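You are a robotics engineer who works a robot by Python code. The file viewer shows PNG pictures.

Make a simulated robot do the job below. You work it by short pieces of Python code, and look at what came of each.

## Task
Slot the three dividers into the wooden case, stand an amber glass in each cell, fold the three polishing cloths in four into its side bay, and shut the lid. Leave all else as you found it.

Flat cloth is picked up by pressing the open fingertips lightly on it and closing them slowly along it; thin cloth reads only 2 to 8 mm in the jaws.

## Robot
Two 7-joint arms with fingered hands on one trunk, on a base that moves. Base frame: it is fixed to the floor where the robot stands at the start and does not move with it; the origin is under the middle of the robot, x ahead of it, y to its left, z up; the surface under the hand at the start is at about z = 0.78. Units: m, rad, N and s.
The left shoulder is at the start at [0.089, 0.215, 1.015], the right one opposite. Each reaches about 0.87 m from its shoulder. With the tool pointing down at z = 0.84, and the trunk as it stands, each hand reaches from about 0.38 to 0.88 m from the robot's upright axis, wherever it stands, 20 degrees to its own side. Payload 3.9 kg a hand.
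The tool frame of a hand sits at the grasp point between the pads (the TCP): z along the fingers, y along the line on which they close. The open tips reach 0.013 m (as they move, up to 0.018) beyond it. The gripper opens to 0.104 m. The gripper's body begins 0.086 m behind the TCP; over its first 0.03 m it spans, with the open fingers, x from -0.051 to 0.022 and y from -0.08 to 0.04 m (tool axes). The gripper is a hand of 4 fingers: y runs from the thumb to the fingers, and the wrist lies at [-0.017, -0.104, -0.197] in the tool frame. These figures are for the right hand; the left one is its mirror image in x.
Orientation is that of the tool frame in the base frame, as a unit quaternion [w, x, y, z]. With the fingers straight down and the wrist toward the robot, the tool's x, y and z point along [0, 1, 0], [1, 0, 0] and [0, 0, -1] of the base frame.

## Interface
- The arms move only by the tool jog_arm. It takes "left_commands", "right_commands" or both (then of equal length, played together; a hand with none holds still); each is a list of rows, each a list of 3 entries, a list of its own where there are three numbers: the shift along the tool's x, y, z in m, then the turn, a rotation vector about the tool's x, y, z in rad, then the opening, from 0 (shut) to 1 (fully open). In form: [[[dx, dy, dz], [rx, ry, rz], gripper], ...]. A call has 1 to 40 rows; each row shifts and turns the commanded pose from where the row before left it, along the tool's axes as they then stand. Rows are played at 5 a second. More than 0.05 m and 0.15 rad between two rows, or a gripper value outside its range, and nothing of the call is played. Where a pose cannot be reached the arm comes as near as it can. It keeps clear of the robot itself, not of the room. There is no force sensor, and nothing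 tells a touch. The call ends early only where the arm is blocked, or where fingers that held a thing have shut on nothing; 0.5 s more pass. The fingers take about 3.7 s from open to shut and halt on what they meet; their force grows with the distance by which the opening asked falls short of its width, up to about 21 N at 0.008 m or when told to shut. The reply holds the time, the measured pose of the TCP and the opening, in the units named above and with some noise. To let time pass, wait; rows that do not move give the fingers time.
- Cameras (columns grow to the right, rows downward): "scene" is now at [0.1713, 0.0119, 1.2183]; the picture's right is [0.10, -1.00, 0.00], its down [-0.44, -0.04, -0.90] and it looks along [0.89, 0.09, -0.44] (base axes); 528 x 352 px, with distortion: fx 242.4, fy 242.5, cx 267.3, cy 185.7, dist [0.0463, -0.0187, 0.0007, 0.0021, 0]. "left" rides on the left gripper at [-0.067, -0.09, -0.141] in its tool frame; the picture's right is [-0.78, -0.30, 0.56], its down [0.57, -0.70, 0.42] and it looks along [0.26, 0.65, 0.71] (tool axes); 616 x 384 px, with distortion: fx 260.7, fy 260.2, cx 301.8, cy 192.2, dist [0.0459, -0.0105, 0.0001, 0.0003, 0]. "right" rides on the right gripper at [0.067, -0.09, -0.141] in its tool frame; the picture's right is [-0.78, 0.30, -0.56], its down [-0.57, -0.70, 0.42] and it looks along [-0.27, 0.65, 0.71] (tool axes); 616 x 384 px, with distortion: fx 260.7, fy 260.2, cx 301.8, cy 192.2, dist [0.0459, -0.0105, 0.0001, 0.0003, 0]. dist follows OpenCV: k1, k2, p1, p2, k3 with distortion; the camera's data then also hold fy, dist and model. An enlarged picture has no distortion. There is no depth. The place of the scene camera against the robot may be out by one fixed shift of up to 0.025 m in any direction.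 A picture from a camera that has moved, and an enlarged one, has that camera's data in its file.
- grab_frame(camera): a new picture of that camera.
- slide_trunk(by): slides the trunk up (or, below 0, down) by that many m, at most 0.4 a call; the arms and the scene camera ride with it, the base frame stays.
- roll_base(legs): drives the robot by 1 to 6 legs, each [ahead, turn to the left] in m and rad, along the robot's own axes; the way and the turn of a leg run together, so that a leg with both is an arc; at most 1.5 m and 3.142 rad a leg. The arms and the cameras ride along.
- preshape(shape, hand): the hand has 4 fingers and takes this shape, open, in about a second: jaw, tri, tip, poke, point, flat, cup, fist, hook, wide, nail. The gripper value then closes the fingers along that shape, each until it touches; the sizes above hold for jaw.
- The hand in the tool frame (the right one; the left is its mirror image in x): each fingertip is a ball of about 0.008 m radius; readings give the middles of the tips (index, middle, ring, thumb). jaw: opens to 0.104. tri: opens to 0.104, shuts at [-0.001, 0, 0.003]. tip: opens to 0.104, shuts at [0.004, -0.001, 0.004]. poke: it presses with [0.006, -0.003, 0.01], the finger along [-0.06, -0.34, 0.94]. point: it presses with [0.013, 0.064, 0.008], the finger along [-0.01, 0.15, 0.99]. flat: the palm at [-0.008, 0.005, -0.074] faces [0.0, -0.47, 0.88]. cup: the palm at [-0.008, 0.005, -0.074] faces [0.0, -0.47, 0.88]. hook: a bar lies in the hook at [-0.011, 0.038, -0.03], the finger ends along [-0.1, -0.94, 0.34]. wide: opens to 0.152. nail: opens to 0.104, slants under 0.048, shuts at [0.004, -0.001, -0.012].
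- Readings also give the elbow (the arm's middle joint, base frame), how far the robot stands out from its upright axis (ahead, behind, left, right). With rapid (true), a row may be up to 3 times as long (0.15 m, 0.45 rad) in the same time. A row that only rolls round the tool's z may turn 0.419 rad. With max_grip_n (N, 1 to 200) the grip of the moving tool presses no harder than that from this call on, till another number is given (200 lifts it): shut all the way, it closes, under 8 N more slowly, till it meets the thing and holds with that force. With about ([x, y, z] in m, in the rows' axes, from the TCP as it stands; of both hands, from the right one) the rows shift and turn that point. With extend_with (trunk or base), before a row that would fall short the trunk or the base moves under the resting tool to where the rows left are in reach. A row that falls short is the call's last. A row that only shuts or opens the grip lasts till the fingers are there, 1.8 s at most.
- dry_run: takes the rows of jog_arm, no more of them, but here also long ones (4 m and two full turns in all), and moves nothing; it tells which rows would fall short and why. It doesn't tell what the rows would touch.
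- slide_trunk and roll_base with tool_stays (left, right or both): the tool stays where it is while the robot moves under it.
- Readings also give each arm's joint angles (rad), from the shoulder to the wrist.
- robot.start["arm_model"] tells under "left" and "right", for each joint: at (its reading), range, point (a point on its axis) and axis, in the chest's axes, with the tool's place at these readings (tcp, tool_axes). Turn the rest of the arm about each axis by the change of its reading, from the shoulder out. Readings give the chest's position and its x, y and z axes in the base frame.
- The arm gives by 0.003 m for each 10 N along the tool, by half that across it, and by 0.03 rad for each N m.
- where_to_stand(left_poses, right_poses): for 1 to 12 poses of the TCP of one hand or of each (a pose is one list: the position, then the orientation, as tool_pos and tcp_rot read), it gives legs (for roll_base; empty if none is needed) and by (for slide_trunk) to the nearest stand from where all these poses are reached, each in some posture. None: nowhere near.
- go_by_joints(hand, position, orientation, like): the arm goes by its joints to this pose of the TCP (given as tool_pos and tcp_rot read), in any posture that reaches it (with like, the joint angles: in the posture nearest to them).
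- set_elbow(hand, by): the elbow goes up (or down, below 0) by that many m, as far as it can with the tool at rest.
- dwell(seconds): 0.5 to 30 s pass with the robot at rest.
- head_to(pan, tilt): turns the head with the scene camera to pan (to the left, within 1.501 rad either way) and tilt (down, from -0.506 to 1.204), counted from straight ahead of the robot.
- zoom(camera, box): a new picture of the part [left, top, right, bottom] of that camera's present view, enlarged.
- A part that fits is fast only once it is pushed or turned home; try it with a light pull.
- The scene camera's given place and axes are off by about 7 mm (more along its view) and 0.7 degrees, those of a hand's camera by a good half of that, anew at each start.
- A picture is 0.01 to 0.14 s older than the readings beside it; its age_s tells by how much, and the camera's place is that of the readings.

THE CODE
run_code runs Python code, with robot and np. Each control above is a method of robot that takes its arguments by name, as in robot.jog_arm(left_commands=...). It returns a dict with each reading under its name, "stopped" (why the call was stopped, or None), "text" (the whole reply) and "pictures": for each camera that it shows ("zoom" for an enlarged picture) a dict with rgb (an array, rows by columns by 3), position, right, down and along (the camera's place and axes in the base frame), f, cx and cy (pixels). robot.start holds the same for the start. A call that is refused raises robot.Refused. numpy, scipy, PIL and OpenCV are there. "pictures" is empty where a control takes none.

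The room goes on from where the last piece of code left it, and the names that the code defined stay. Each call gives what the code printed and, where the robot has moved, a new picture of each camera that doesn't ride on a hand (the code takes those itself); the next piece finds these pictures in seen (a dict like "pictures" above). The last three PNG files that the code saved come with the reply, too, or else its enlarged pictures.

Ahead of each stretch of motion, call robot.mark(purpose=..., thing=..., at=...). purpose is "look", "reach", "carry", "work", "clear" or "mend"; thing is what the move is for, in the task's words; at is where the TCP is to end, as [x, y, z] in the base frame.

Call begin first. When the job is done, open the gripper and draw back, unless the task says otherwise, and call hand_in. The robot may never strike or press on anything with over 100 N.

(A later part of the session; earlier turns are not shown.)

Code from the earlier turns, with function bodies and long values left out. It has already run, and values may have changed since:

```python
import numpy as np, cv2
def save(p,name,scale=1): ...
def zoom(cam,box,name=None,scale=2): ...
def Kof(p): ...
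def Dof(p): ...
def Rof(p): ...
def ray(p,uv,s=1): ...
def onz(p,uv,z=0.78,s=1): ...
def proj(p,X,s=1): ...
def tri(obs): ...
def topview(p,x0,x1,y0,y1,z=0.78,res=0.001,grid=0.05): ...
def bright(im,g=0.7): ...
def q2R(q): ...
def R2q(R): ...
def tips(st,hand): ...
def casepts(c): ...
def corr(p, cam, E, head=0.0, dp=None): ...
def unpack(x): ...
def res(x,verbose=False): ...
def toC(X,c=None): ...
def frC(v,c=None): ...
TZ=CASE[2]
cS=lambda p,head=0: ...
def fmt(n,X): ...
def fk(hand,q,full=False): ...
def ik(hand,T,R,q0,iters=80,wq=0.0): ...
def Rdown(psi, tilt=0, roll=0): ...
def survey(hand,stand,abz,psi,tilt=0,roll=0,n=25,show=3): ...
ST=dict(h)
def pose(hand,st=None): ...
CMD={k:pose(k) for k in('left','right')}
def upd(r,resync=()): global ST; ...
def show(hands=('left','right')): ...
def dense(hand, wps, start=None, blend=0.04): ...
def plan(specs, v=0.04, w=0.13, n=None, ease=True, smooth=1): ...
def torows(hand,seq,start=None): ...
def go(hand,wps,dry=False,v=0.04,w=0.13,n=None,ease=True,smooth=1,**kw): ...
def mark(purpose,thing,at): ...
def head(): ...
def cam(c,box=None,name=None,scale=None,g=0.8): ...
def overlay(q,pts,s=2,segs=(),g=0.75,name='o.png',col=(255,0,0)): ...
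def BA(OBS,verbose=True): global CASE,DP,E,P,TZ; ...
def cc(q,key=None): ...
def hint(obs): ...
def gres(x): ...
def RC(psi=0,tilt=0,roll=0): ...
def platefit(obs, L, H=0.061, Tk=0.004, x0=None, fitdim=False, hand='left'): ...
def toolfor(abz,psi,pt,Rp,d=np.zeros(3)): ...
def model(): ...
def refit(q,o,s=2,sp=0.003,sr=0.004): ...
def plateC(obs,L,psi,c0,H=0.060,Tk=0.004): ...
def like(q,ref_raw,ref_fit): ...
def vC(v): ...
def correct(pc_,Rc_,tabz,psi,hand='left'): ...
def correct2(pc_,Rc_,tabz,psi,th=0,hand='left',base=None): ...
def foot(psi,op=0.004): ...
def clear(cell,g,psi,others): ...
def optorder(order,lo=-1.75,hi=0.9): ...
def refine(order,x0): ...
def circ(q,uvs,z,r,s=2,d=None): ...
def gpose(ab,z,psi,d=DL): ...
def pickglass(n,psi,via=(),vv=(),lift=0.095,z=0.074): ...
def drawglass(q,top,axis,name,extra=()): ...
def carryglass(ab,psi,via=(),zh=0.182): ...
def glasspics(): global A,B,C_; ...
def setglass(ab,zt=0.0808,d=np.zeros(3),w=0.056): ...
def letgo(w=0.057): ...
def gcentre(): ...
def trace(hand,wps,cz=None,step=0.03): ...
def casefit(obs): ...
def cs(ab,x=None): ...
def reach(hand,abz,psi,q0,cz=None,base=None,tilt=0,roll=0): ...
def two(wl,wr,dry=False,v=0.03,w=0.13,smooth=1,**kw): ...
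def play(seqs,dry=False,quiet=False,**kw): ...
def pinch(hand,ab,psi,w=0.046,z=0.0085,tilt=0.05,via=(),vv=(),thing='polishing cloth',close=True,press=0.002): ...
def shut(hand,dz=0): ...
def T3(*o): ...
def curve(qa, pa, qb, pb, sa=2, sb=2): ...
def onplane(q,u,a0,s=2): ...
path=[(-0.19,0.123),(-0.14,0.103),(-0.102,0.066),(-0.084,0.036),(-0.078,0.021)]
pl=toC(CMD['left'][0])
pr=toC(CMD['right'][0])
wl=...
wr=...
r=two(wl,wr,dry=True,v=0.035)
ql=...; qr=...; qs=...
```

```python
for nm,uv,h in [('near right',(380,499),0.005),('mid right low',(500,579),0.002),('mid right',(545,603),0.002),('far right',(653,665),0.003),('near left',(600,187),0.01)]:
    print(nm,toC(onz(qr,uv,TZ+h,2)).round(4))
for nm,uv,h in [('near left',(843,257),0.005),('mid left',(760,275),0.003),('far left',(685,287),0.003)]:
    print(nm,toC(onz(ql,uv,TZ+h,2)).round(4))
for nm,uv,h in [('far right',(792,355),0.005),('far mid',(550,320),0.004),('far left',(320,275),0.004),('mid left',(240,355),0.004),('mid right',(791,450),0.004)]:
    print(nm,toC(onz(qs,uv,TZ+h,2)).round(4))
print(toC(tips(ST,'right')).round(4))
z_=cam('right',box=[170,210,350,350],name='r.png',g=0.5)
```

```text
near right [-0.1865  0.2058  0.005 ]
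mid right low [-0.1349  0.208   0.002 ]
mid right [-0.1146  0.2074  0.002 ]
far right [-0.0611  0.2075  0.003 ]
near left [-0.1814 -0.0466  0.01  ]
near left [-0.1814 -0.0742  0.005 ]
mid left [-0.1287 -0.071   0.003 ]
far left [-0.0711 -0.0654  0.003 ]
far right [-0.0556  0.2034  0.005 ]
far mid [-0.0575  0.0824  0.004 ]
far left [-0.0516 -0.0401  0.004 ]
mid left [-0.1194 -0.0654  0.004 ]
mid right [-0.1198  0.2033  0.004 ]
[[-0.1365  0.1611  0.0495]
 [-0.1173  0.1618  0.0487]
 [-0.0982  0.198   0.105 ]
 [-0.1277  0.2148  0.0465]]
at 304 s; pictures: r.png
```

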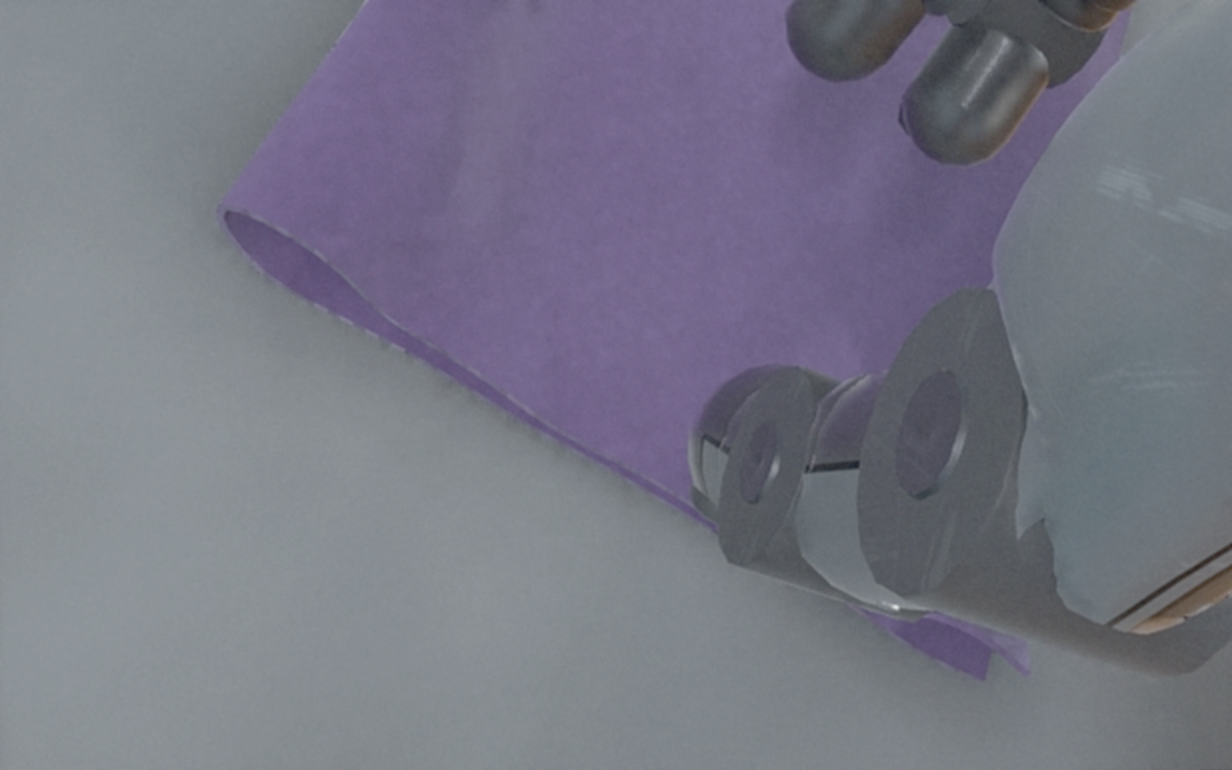

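```python
p_=frC([-0.121,0.189,0.0055]);R_=RC(np.pi/2,0.06)
mark('reach','purple polishing cloth, right end of the strip',p_)
go('right',[(p_+[0,0,0.02],R_,0.37),(p_+[0,0,0.006],),(p_,)],v=[0.015,0.008,0.003],smooth=0)
ez=ST['right_tool_pos'][2]-p_[2];print(ez)
shut('right',dz=min(0,ez-0.003) if ez<0.002 else 0)
qr=cam('right',box=[170,150,380,330],name='r.png',g=0.5);qs=cam('scene',box=[280,130,400,220],name='s.png',g=0.55)
```

```text
right pos [0.582  0.1302 0.7946] C [-0.1221  0.1894  0.0087] err [-0.0011 -0.0003  0.0032] rot [ 0.001 -0.006 -0.001] w 0.0372 q [1.255, 0.913, -1.269, 1.368, 2.128, -1.007, -1.059] elb [-0.41  0.47  0.28]
t 305.3 stopped None base [-0.0331, 0.3061, -0.112] chest [-0.0297, 0.3062, 1.0781]
0.0032422180176049364
right pos [0.5816 0.1302 0.7929] C [-0.1225  0.1895  0.007 ] err [-0.0015 -0.0003  0.0015] rot [ 0.002 -0.004 -0.001] w 0.0068 q [1.251, 0.913, -1.269, 1.368, 2.129, -1.007, -1.063] elb [-0.41  0.47  0.28]
t 307.7 stopped None base [-0.0331, 0.3061, -0.112] chest [-0.0294, 0.3061, 1.078]
[[0.0086, 0.0108, 0.0037], [-0.0113, 0.0062, 0.0027], [-0.03, -0.005, -0.0646], [0.002, -0.0021, -0.0004]]
at 308 s; pictures: scene, r.png, s.png
```

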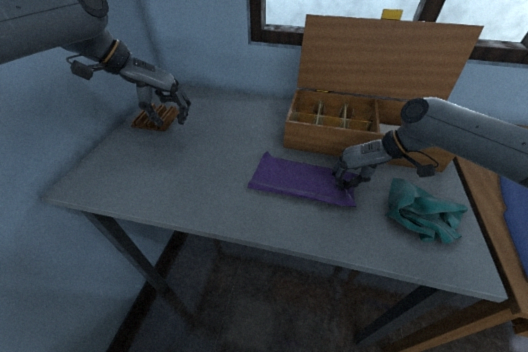

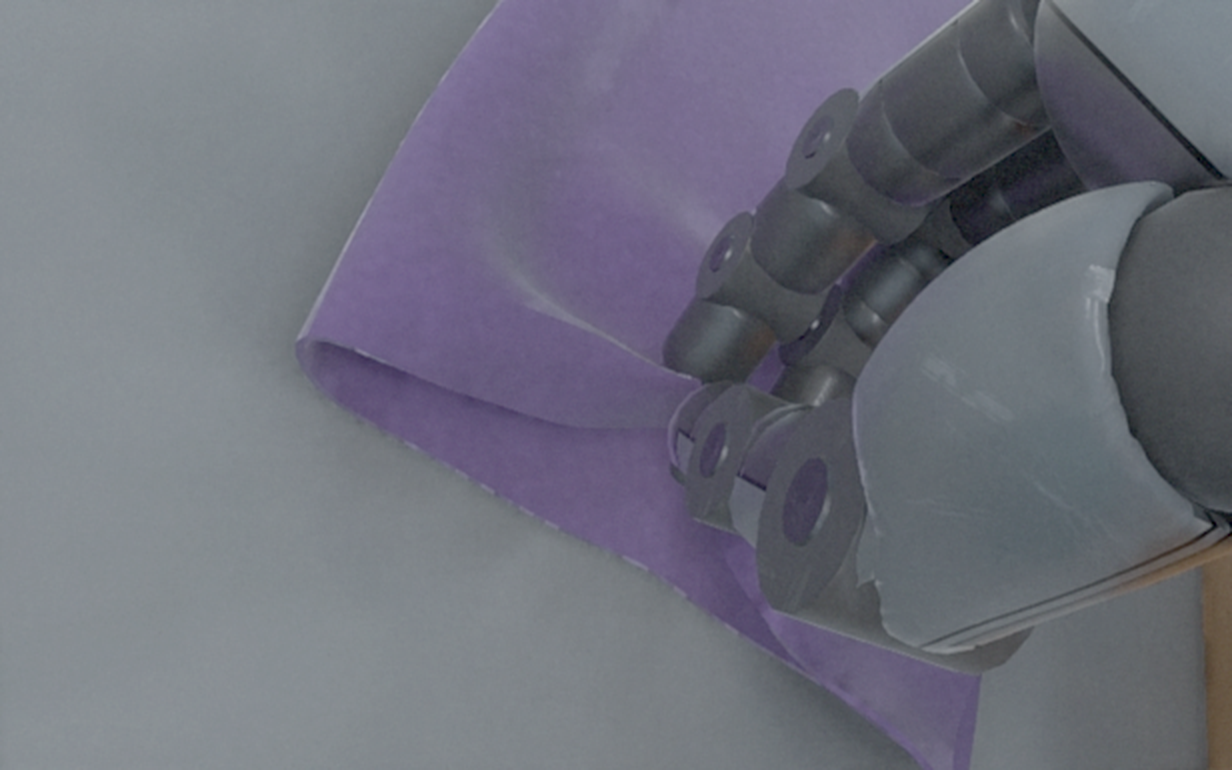

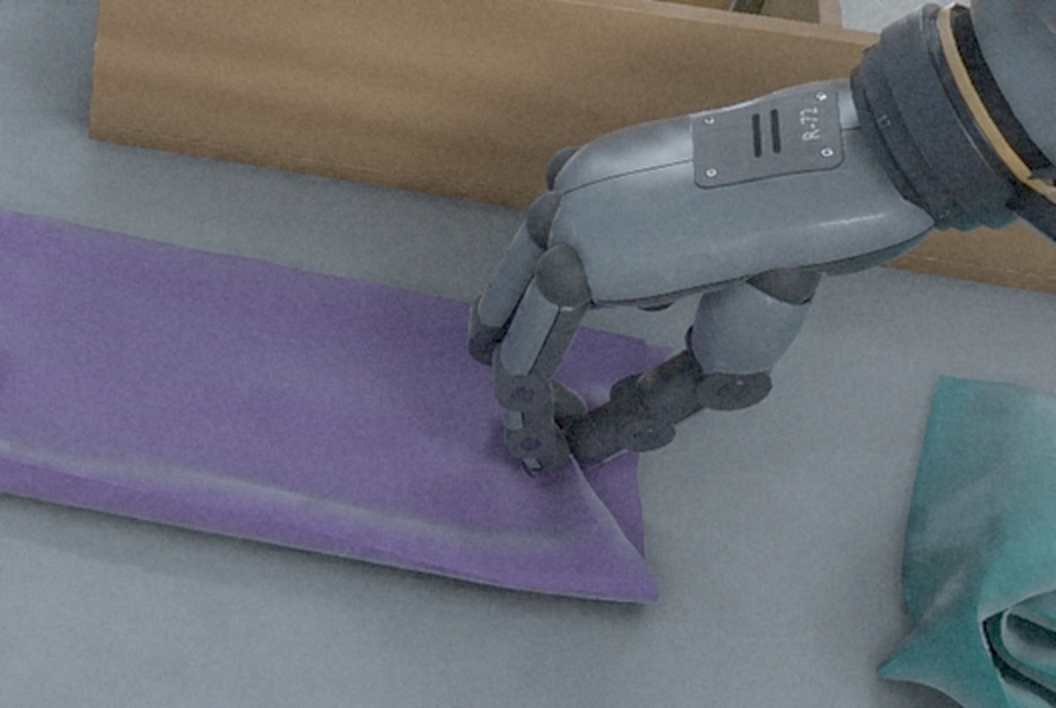

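```python
p0,R_=CMD['right']
mark('mend','purple polishing cloth: pinch both layers',p0)
play({'right':[(p0+[0,0,0.002],R_,0.1),(p0+[0,0,0.003],R_,0.2),(p0+[0,0,0.004],R_,0.28),(p0+[0,0,0.007],R_,0.35),(p0+vC([0,0.002,0.014]),RC(np.pi/2,0.1),0.37),(p0+vC([0,0.004,0.02]),RC(np.pi/2,0.15),0.37)]})
qr=cam('right',box=[170,170,380,350],name='r.png',g=0.5);qs=cam('scene',box=[230,130,400,230],name='s.png',g=0.55)
print(toC(tips(ST,'right')).round(4),ST['right_fingertips'])
```

```text
right pos [0.581  0.126  0.8126] C [-0.1224  0.1937  0.0267] err [-0.0015 -0.0005  0.0012] rot [ 0.001 -0.001 -0.002] w 0.0372 q [1.236, 0.951, -1.22, 1.363, 2.224, -1.025, -1.129] elb [-0.41  0.48  0.28]
t 309.5 stopped None base [-0.0331, 0.3061, -0.112] chest [-0.0291, 0.3061, 1.0784]
[[-0.1317  0.1661  0.0267]
 [-0.1112  0.1662  0.0267]
 [-0.0928  0.209   0.0804]
 [-0.1224  0.2208  0.0192]] [[0.0092, 0.0274, 0.0041], [-0.0113, 0.0272, 0.0041], [-0.0297, -0.0072, -0.0553], [0.0, -0.0279, 0.0034]]
at 310 s; pictures: scene, r.png, s.png
```

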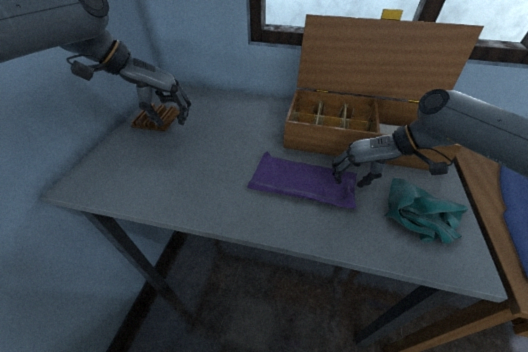

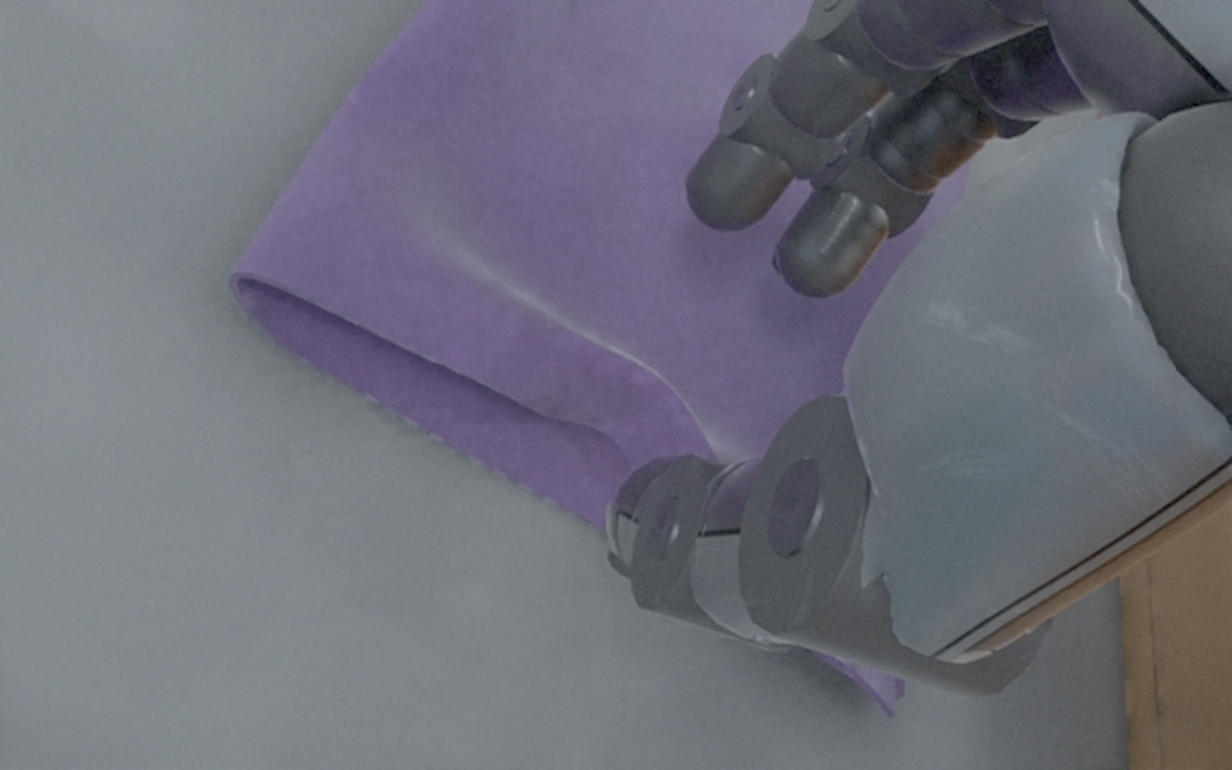

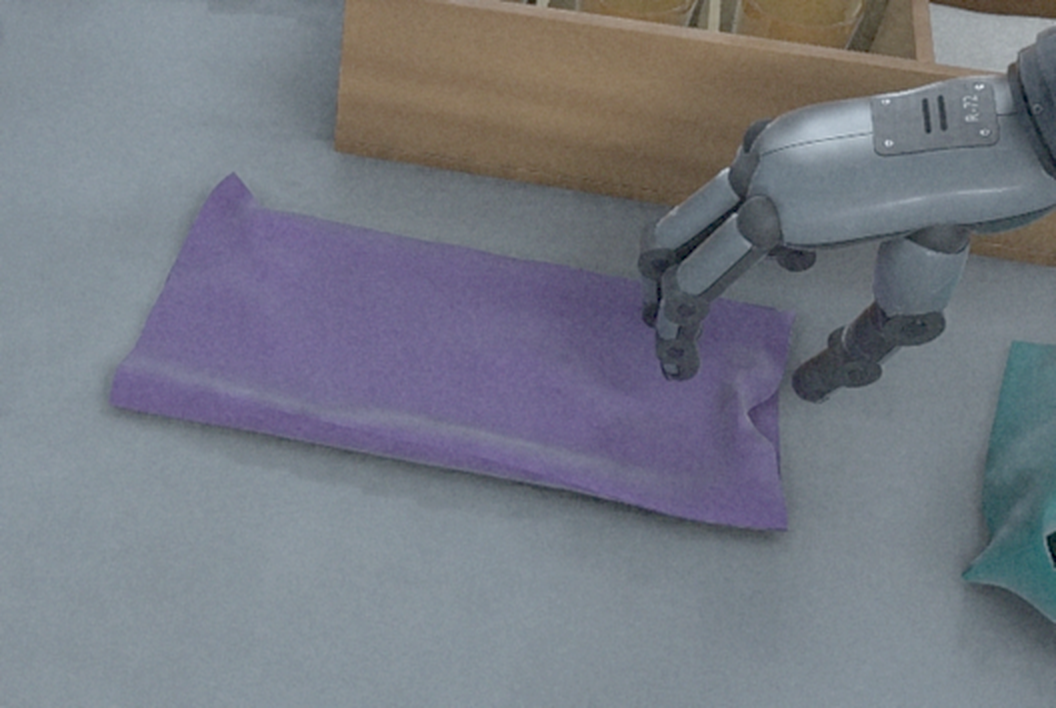

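```python
for nm,uv,h in [('low hem',(500,472),0.002),('low hem',(600,526),0.002),('top hem',(600,428),0.005),('ridge',(650,370),0.014)]:
    print(nm,toC(onz(qr,uv,TZ+h,2)).round(4))
hem=toC(onz(qr,(600,526),TZ+0.002,2))[1]
p_=frC([-0.121,hem+0.003-0.0275,0.0055])
go('right',[(p_+[0,0,0.007],RC(np.pi/2,0.15),0.37),(p_,)],v=[0.007,0.003],smooth=0)
print(toC(tips(ST,'right')).round(4))
play({'right':[(p_,RC(np.pi/2,t),g) for t,g in [(0.16,0.32),(0.18,0.27),(0.2,0.22),(0.22,0.17)]]})
print(toC(tips(ST,'right')).round(4))
qr=cam('right',box=[170,170,380,350],name='r.png',g=0.5);qs=cam('scene',box=[300,150,390,215],name='s.png',g=0.55)
```

```text
low hem [-0.1417  0.2175  0.002 ]
low hem [-0.1235  0.2169  0.002 ]
top hem [-0.1301  0.2043  0.005 ]
ridge [-0.129   0.1965  0.014 ]
right pos [0.5815 0.1269 0.797 ] C [-0.1221  0.1928  0.0111] err [-0.0011 -0.0002  0.0056] rot [ 0.005 -0.004 -0.003] w 0.0376 q [1.211, 0.927, -1.22, 1.34, 2.208, -1.014, -1.147] elb [-0.41  0.47  0.27]
t 310.8 stopped None base [-0.0331, 0.3061, -0.112] chest [-0.0301, 0.306, 1.0785]
[[-0.1313  0.1651  0.011 ]
 [-0.1108  0.1653  0.0111]
 [-0.0928  0.2073  0.0635]
 [-0.122   0.2199  0.0038]]
right pos [0.5813 0.1272 0.7925] C [-0.1223  0.1925  0.0066] err [-0.0013  0.0001  0.0011] rot [-0.001 -0.004 -0.002] w 0.0148 q [1.157, 0.927, -1.166, 1.316, 2.26, -1.016, -1.222] elb [-0.42  0.48  0.26]
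t 312.2 stopped None base [-0.0331, 0.3061, -0.11] chest [-0.0294, 0.3061, 1.0785]
[[-0.1305  0.1779  0.0067]
 [-0.1121  0.1787  0.0069]
 [-0.0927  0.2114  0.0596]
 [-0.1228  0.1995  0.0048]]
at 312 s; pictures: scene, r.png, s.png
```

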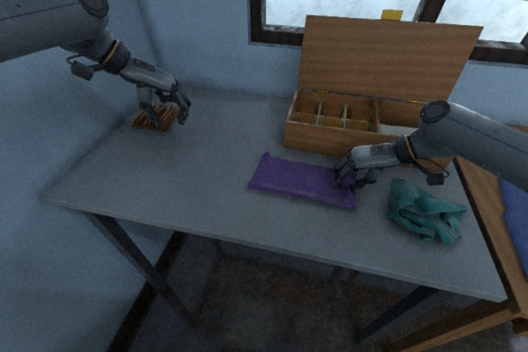

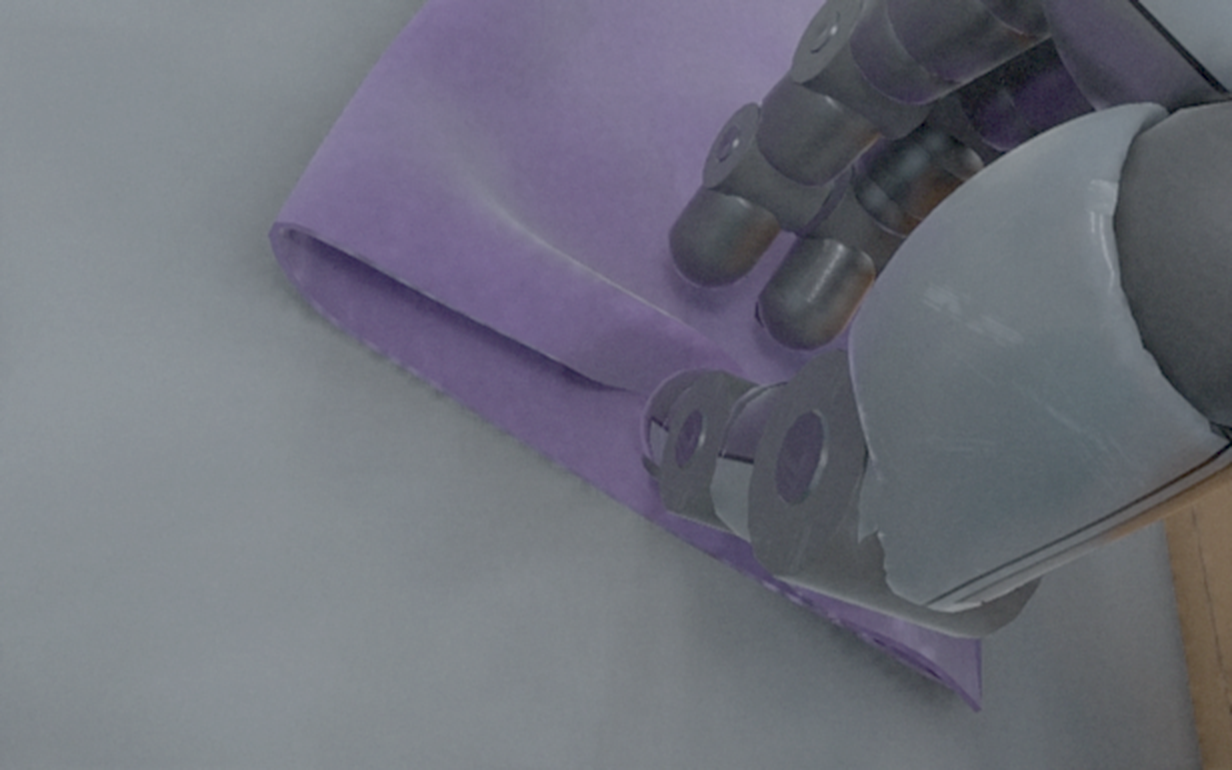

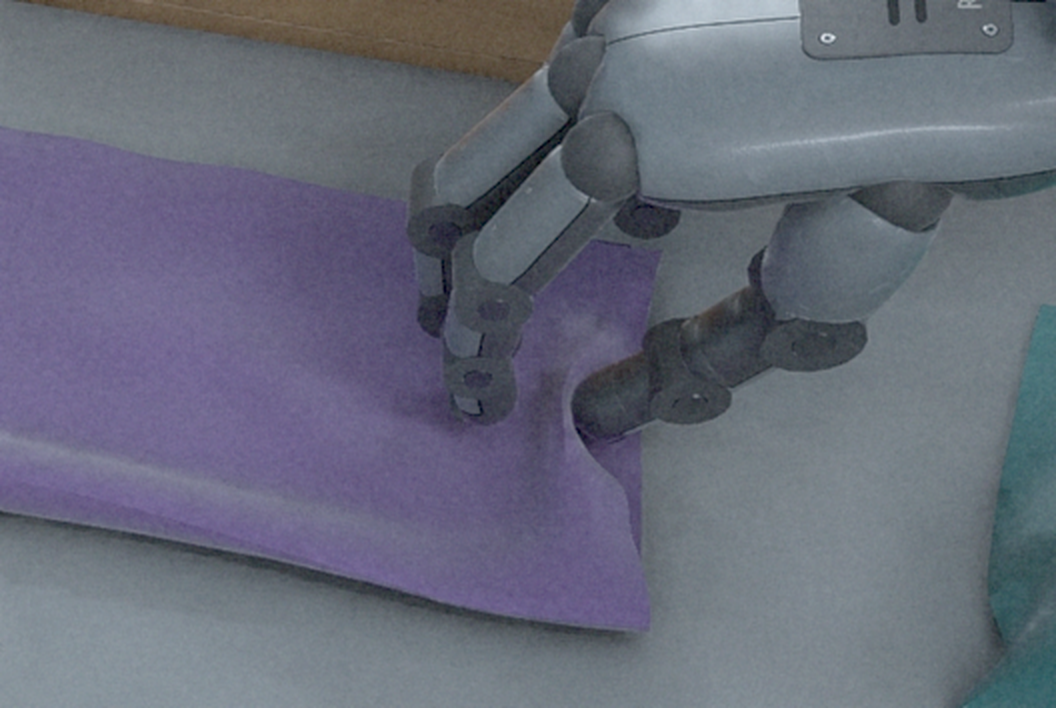

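```python
d=0.08;hd=ST['robot x, y, heading'][2];fw=np.array([np.cos(hd),np.sin(hd),0])*d
p0,R_=CMD['right']
wp=[(p0+[0,0,0.008],RC(np.pi/2,0.18),0.27),(p0+[0,0,0.035],RC(np.pi/2,0.1),0.37),(frC([-0.17,0.08,0.06]),RC(np.pi/2,0.0)),(frC([-0.122,-0.043,0.045])-fw,RC(np.pi/2,-0.08),0.37)]
r=go('right',wp,dry=True)
if 'every row' in r['text']:
    mark('mend','purple polishing cloth, left end of the strip',wp[-1][0]+fw)
    go('right',wp,v=[0.005,0.02,0.04,0.04])
    upd(robot.roll_base(legs=[[d,0]]),resync=('left','right'));show()
    qr=cam('right',name='r.png',g=0.55);qs=cam('scene',box=[200,120,400,250],name='s.png',g=0.55);ql=cam('left',name='l.png',g=0.55)
    print(toC(tips(ST,'right')).round(4))
```

```text
dry 10 every row is in reach
right fingertips at the last pose, as now bent (base frame): [[0.528, 0.386, 0.827], [0.547, 0.383, 0.827], [0.563, 0.362, 0.887], [0.532, 0.355, 0.831]]
right pos [0.5343 0.3689 0.8314] C [-0.2032 -0.04    0.0455] err [-0.0013 -0.0002  0.0005] rot [ 0.    -0.002 -0.   ] w 0.0391 q [1.578, 0.536, -1.491, 1.499, 1.862, -0.829, -0.374] elb [-0.37  0.34  0.33]
t 315.3 stopped None base [-0.0331, 0.3061, -0.112] chest [-0.0292, 0.3058, 1.0786]
left pos [0.705  0.5668 0.9373] C [-0.0624 -0.2602  0.1514] err [0. 0. 0.] rot [0. 0. 0.] w 0.0304 q [1.471, 1.456, -1.408, 1.459, 2.285, -1.084, -0.857] elb [-0.45 -0.37  0.38]
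right pos [0.6115 0.3588 0.8326] C [-0.1254 -0.041   0.0467] err [0. 0. 0.] rot [0. 0. 0.] w 0.0391 q [1.576, 0.538, -1.489, 1.501, 1.864, -0.829, -0.375] elb [-0.29  0.34  0.33]
t 316.9 stopped None base [0.0473, 0.2987, -0.11] chest [0.0479, 0.2974, 1.0785]
[[-0.1336 -0.0678  0.0411]
 [-0.1147 -0.0677  0.0402]
 [-0.0959 -0.0387  0.1008]
 [-0.1251 -0.0126  0.0465]]
at 317 s; pictures: scene, r.png, s.png, l.png
```

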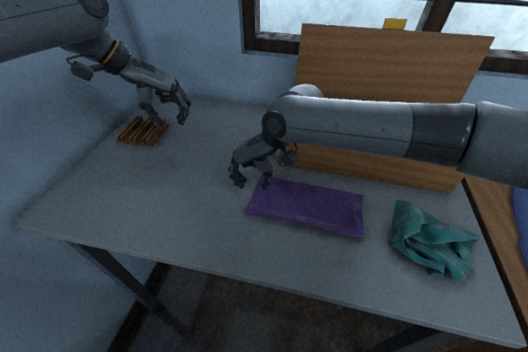

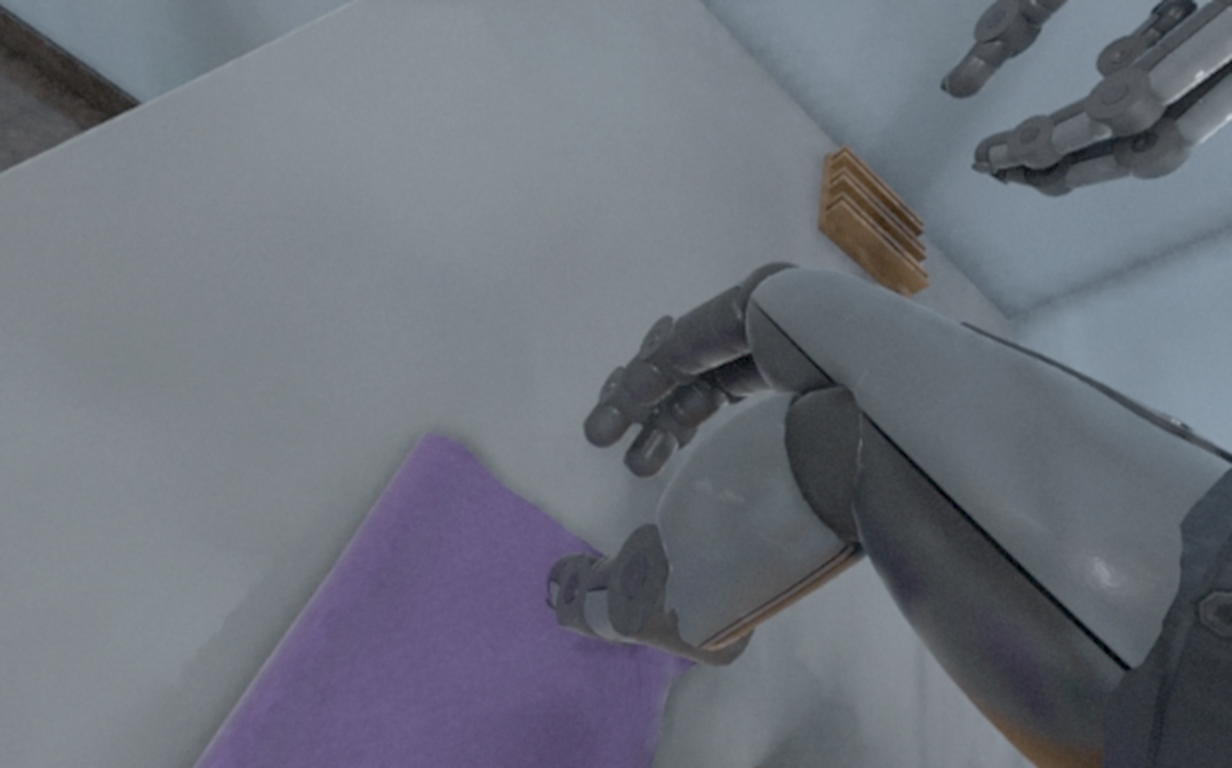

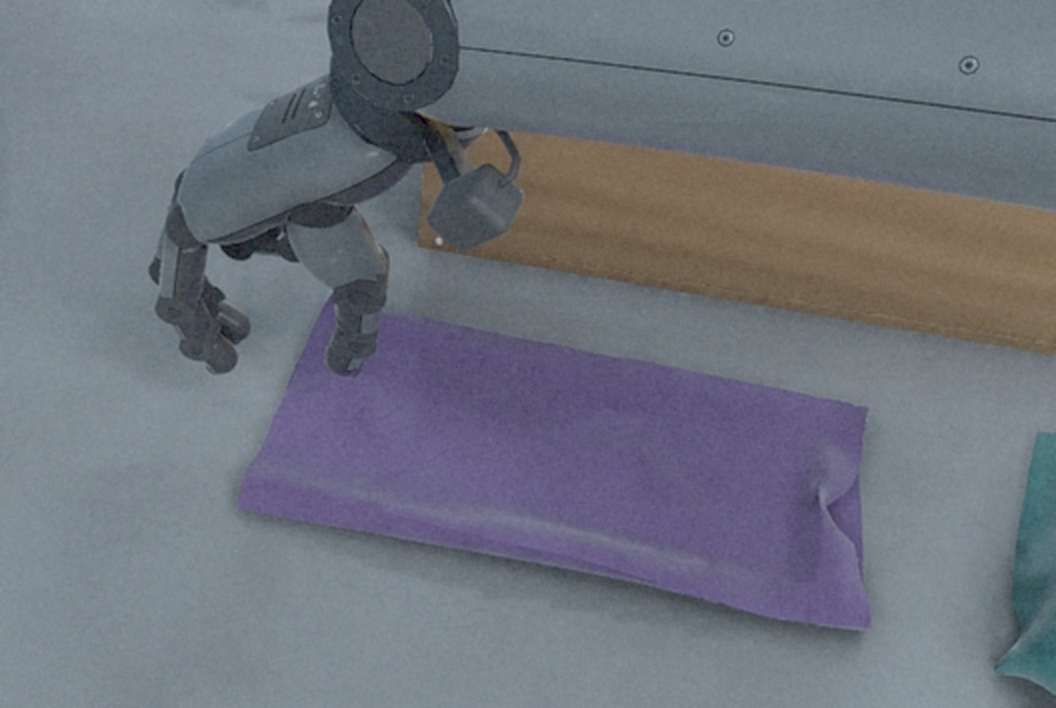

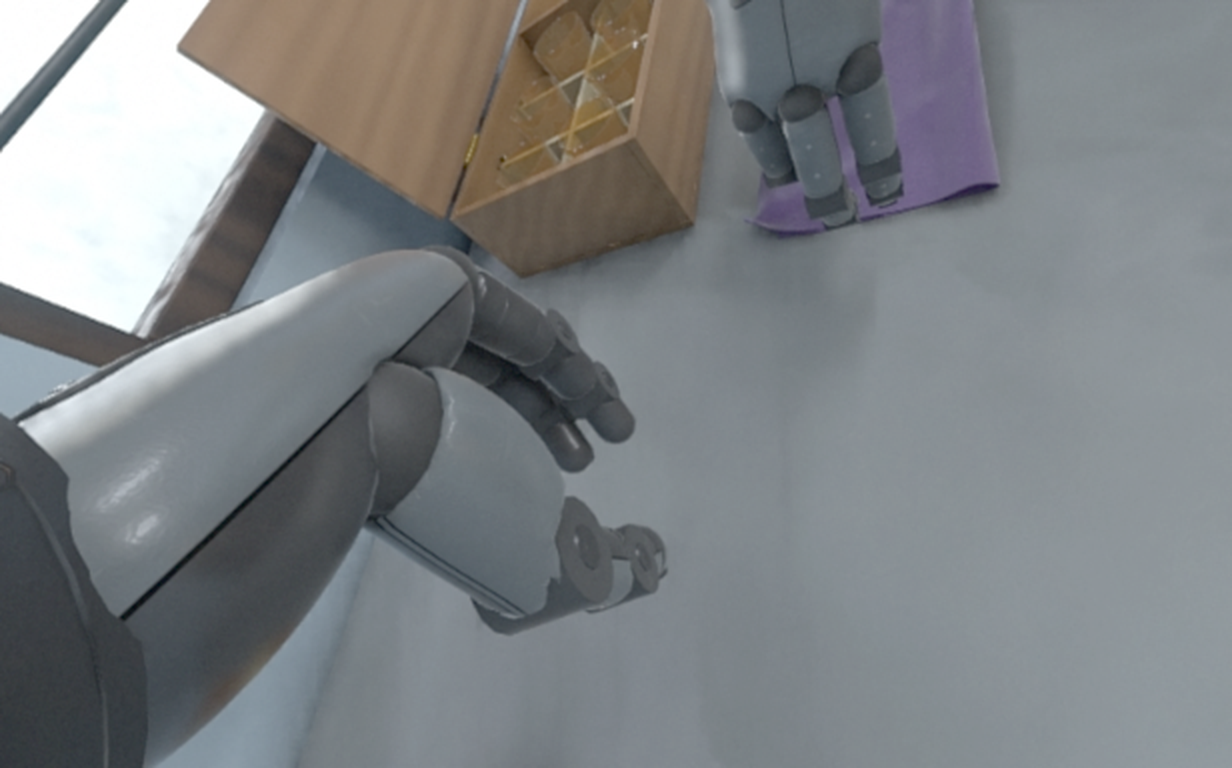

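```python
for nm,uv,h in [('near left',(430,433),0.009),('mid',(520,495),0.004),('mid',(595,548),0.004)]:
    print(nm,toC(onz(qr,uv,TZ+h,2)).round(4))
for nm,uv,h in [('near left',(999,187),0.002),('mid',(910,210),0.002),('far',(795,236),0.002)]:
    print(nm,toC(onz(ql,uv,TZ+h,2)).round(4))
for nm,uv,h in [('near left',(240,508),0.002),('mid left',(290,385),0.004),('far right',(867,408),0.004),('near right',(870,628),0.002),('mid right',(861,520),0.002)]:
    print(nm,toC(onz(qs,uv,TZ+h,2)).round(4))
z_=cam('left',box=[360,50,520,150],name='l.png',g=0.5)
```

```text
near left [-0.1827 -0.044   0.009 ]
mid [-0.1406 -0.044   0.004 ]
mid [-0.1019 -0.0417  0.004 ]
near left [-0.1809 -0.0504  0.002 ]
mid [-0.1393 -0.0493  0.002 ]
far [-0.0726 -0.0446  0.002 ]
near left [-0.1862 -0.0461  0.002 ]
mid left [-0.112  -0.0424  0.004 ]
far right [-0.0618  0.2324  0.004 ]
near right [-0.1844  0.2303  0.002 ]
mid right [-0.1284  0.2283  0.002 ]
at 317 s; pictures: l.png
```

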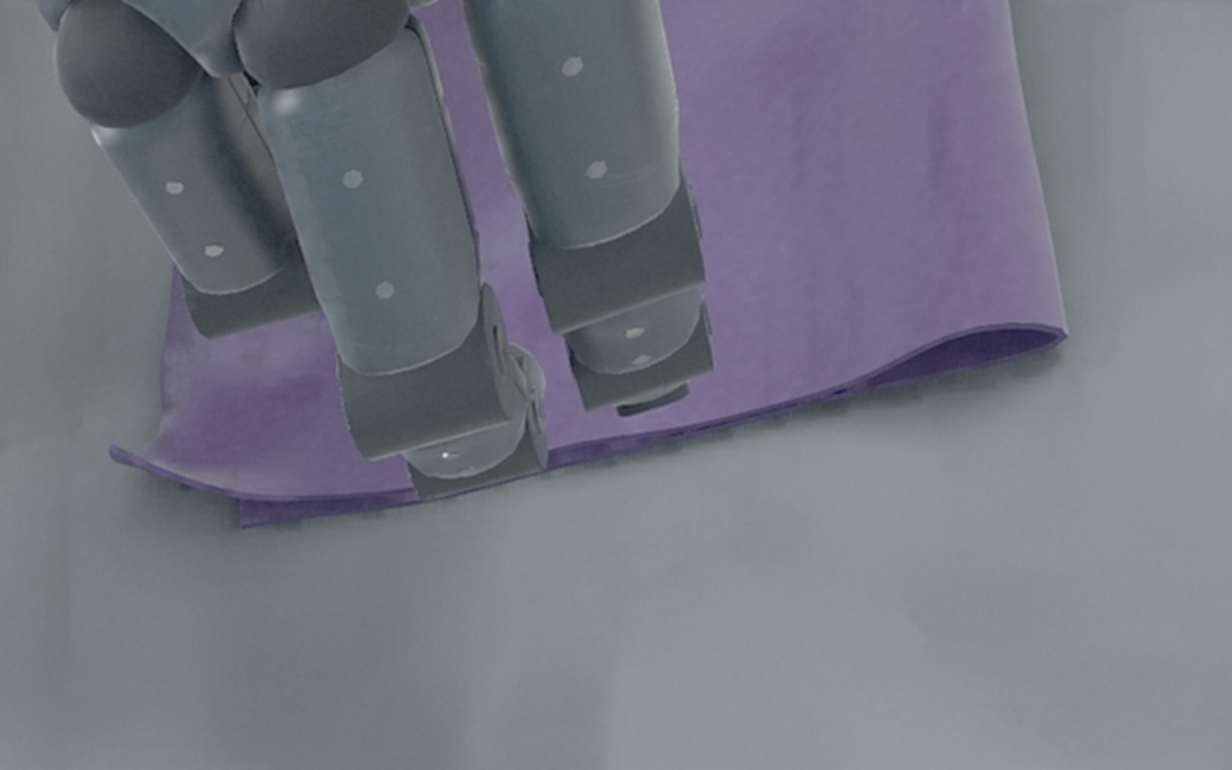

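```python
p_=frC([-0.12,-0.0235,0.005]);R_=RC(np.pi/2,-0.07)
go('right',[(p_+[0,0,0.018],R_,0.37),(p_+[0,0,0.006],),(p_,)],v=[0.015,0.008,0.003],smooth=0)
print(toC(tips(ST,'right')).round(4))
ez=ST['right_tool_pos'][2]-p_[2]
if ez<0.0022: p_=p_+[0,0,-0.002]
play({'right':[(p_,RC(np.pi/2,t),g) for t,g in [(-0.07,0.37),(-0.075,0.32),(-0.08,0.27),(-0.085,0.22),(-0.09,0.17)]]})
print(toC(tips(ST,'right')).round(4))
qr=cam('right',box=[170,150,380,330],name='r.png',g=0.5);qs=cam('scene',box=[215,150,315,225],name='s.png',g=0.55);z_=cam('left',box=[360,30,520,130],name='l.png',g=0.5)
```

```text
right pos [0.6154 0.3418 0.7942] C [-0.1191 -0.0248  0.0083] err [0.0011 0.0011 0.0033] rot [-0.008 -0.     0.001] w 0.038 q [1.496, 0.548, -1.501, 1.491, 1.834, -0.785, -0.433] elb [-0.29  0.35  0.3 ]
t 318.8 stopped None base [0.0473, 0.2987, -0.11] chest [0.0484, 0.2972, 1.0786]
[[-0.128  -0.0501  0.0022]
 [-0.1085 -0.0515  0.0022]
 [-0.0895 -0.0217  0.0624]
 [-0.1187  0.0036  0.0076]]
right pos [0.6155 0.3403 0.792 ] C [-0.1188 -0.0233  0.0061] err [ 0.0012 -0.0004  0.0011] rot [-0.003  0.004  0.003] w 0.0114 q [1.504, 0.538, -1.51, 1.478, 1.831, -0.805, -0.424] elb [-0.29  0.35  0.31]
t 320.3 stopped None base [0.0473, 0.2987, -0.11] chest [0.0488, 0.2974, 1.0785]
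[[-0.1267 -0.0322  0.0034]
 [-0.1078 -0.033   0.005 ]
 [-0.0888 -0.0229  0.0699]
 [-0.1196 -0.0199  0.0067]]
at 321 s; pictures: scene, r.png, s.png, l.png
```

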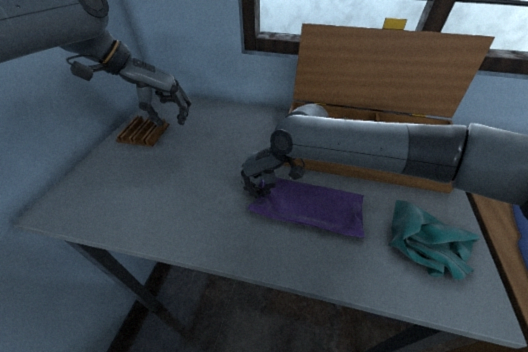

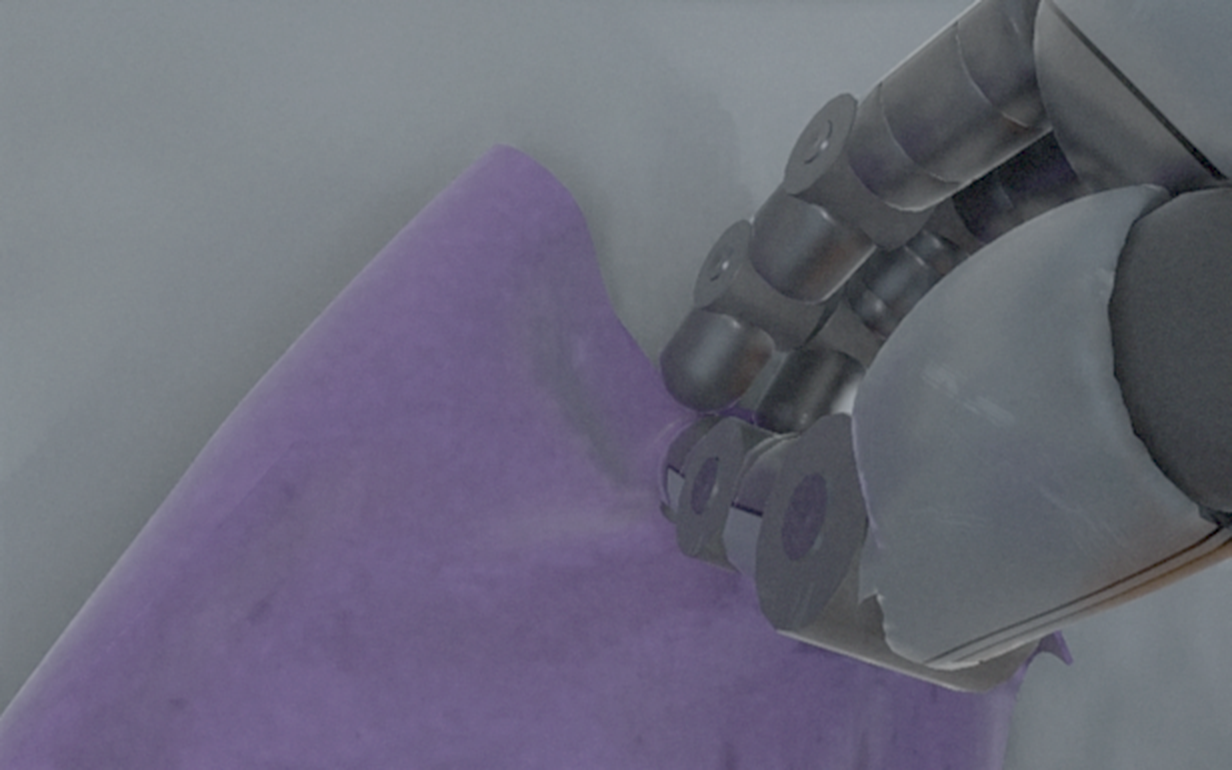

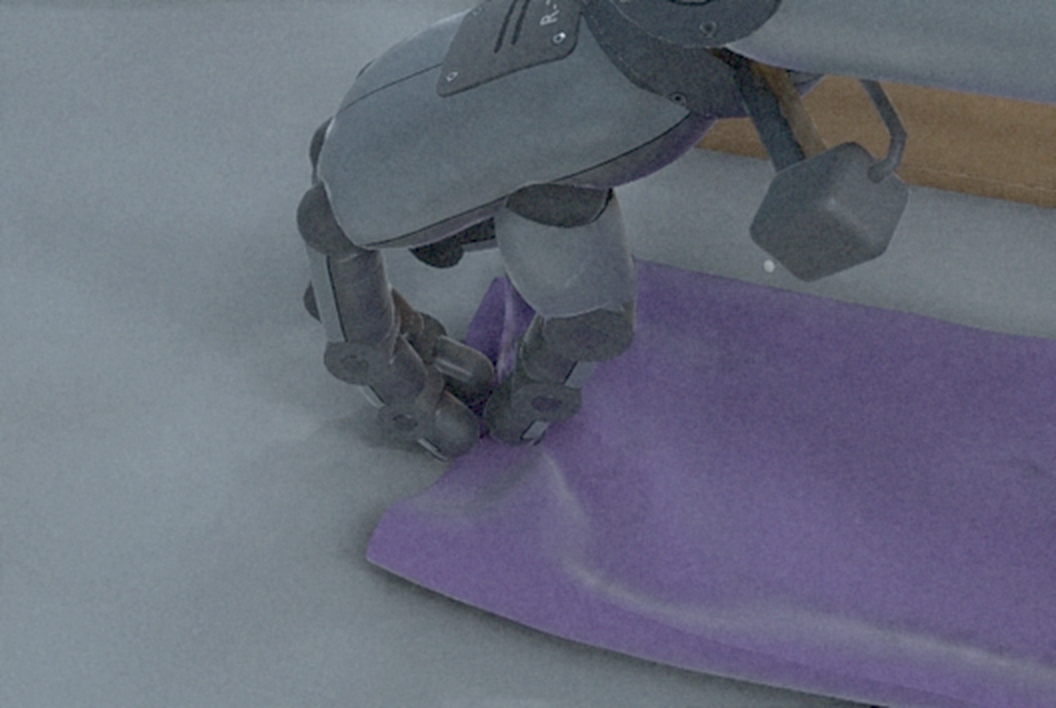

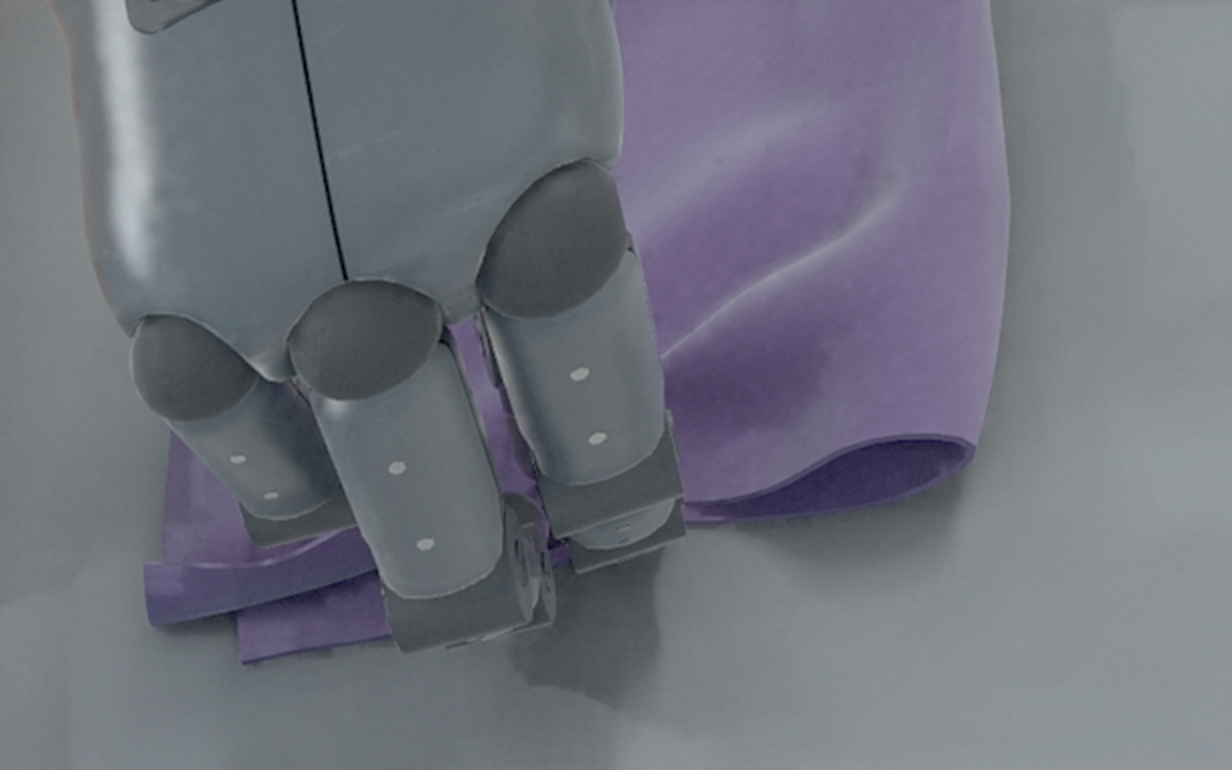

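```python
R_=RC(np.pi/2,-0.09)
play({'right':[(p_+[0,0,-0.001],R_,g) for g in (0.1,0.05,0,0,0)]});print(ST['right_fingertips'])
qr=cam('right',box=[170,150,380,330],name='r.png',g=0.5)
mark('work','purple polishing cloth: second fold',frC([-0.12,0.19,0.025]))
go('right',[(frC([-0.12,-0.018,0.035]),R_)],v=0.01)
qs=cam('scene',box=[215,150,315,225],name='s.png',g=0.55);z_=cam('left',box=[360,30,520,130],name='l.png',g=0.5)
```

```text
right pos [0.6159 0.3411 0.7928] C [-0.1185 -0.0241  0.0069] err [0.0016 0.0004 0.0029] rot [-0.004  0.002  0.003] w 0.0019 q [1.504, 0.536, -1.508, 1.477, 1.829, -0.803, -0.422] elb [-0.29  0.35  0.31]
t 322.2 stopped None base [0.0473, 0.2987, -0.11] chest [0.0487, 0.2975, 1.0784]
[[0.0071, 0.0069, 0.0029], [-0.0111, 0.0044, 0.0005], [-0.0303, -0.0048, -0.0642], [-0.0001, -0.0002, -0.001]]
right pos [0.6143 0.3349 0.82  ] C [-0.1192 -0.0178  0.0341] err [ 0.0008 -0.0003 -0.0009] rot [-0.001  0.004  0.001] w 0.0023 q [1.543, 0.581, -1.492, 1.518, 1.862, -0.834, -0.414] elb [-0.29  0.36  0.32]
t 324.5 stopped None base [0.0473, 0.2987, -0.11] chest [0.0494, 0.2975, 1.08]
at 324 s; pictures: scene, r.png, s.png, l.png
```

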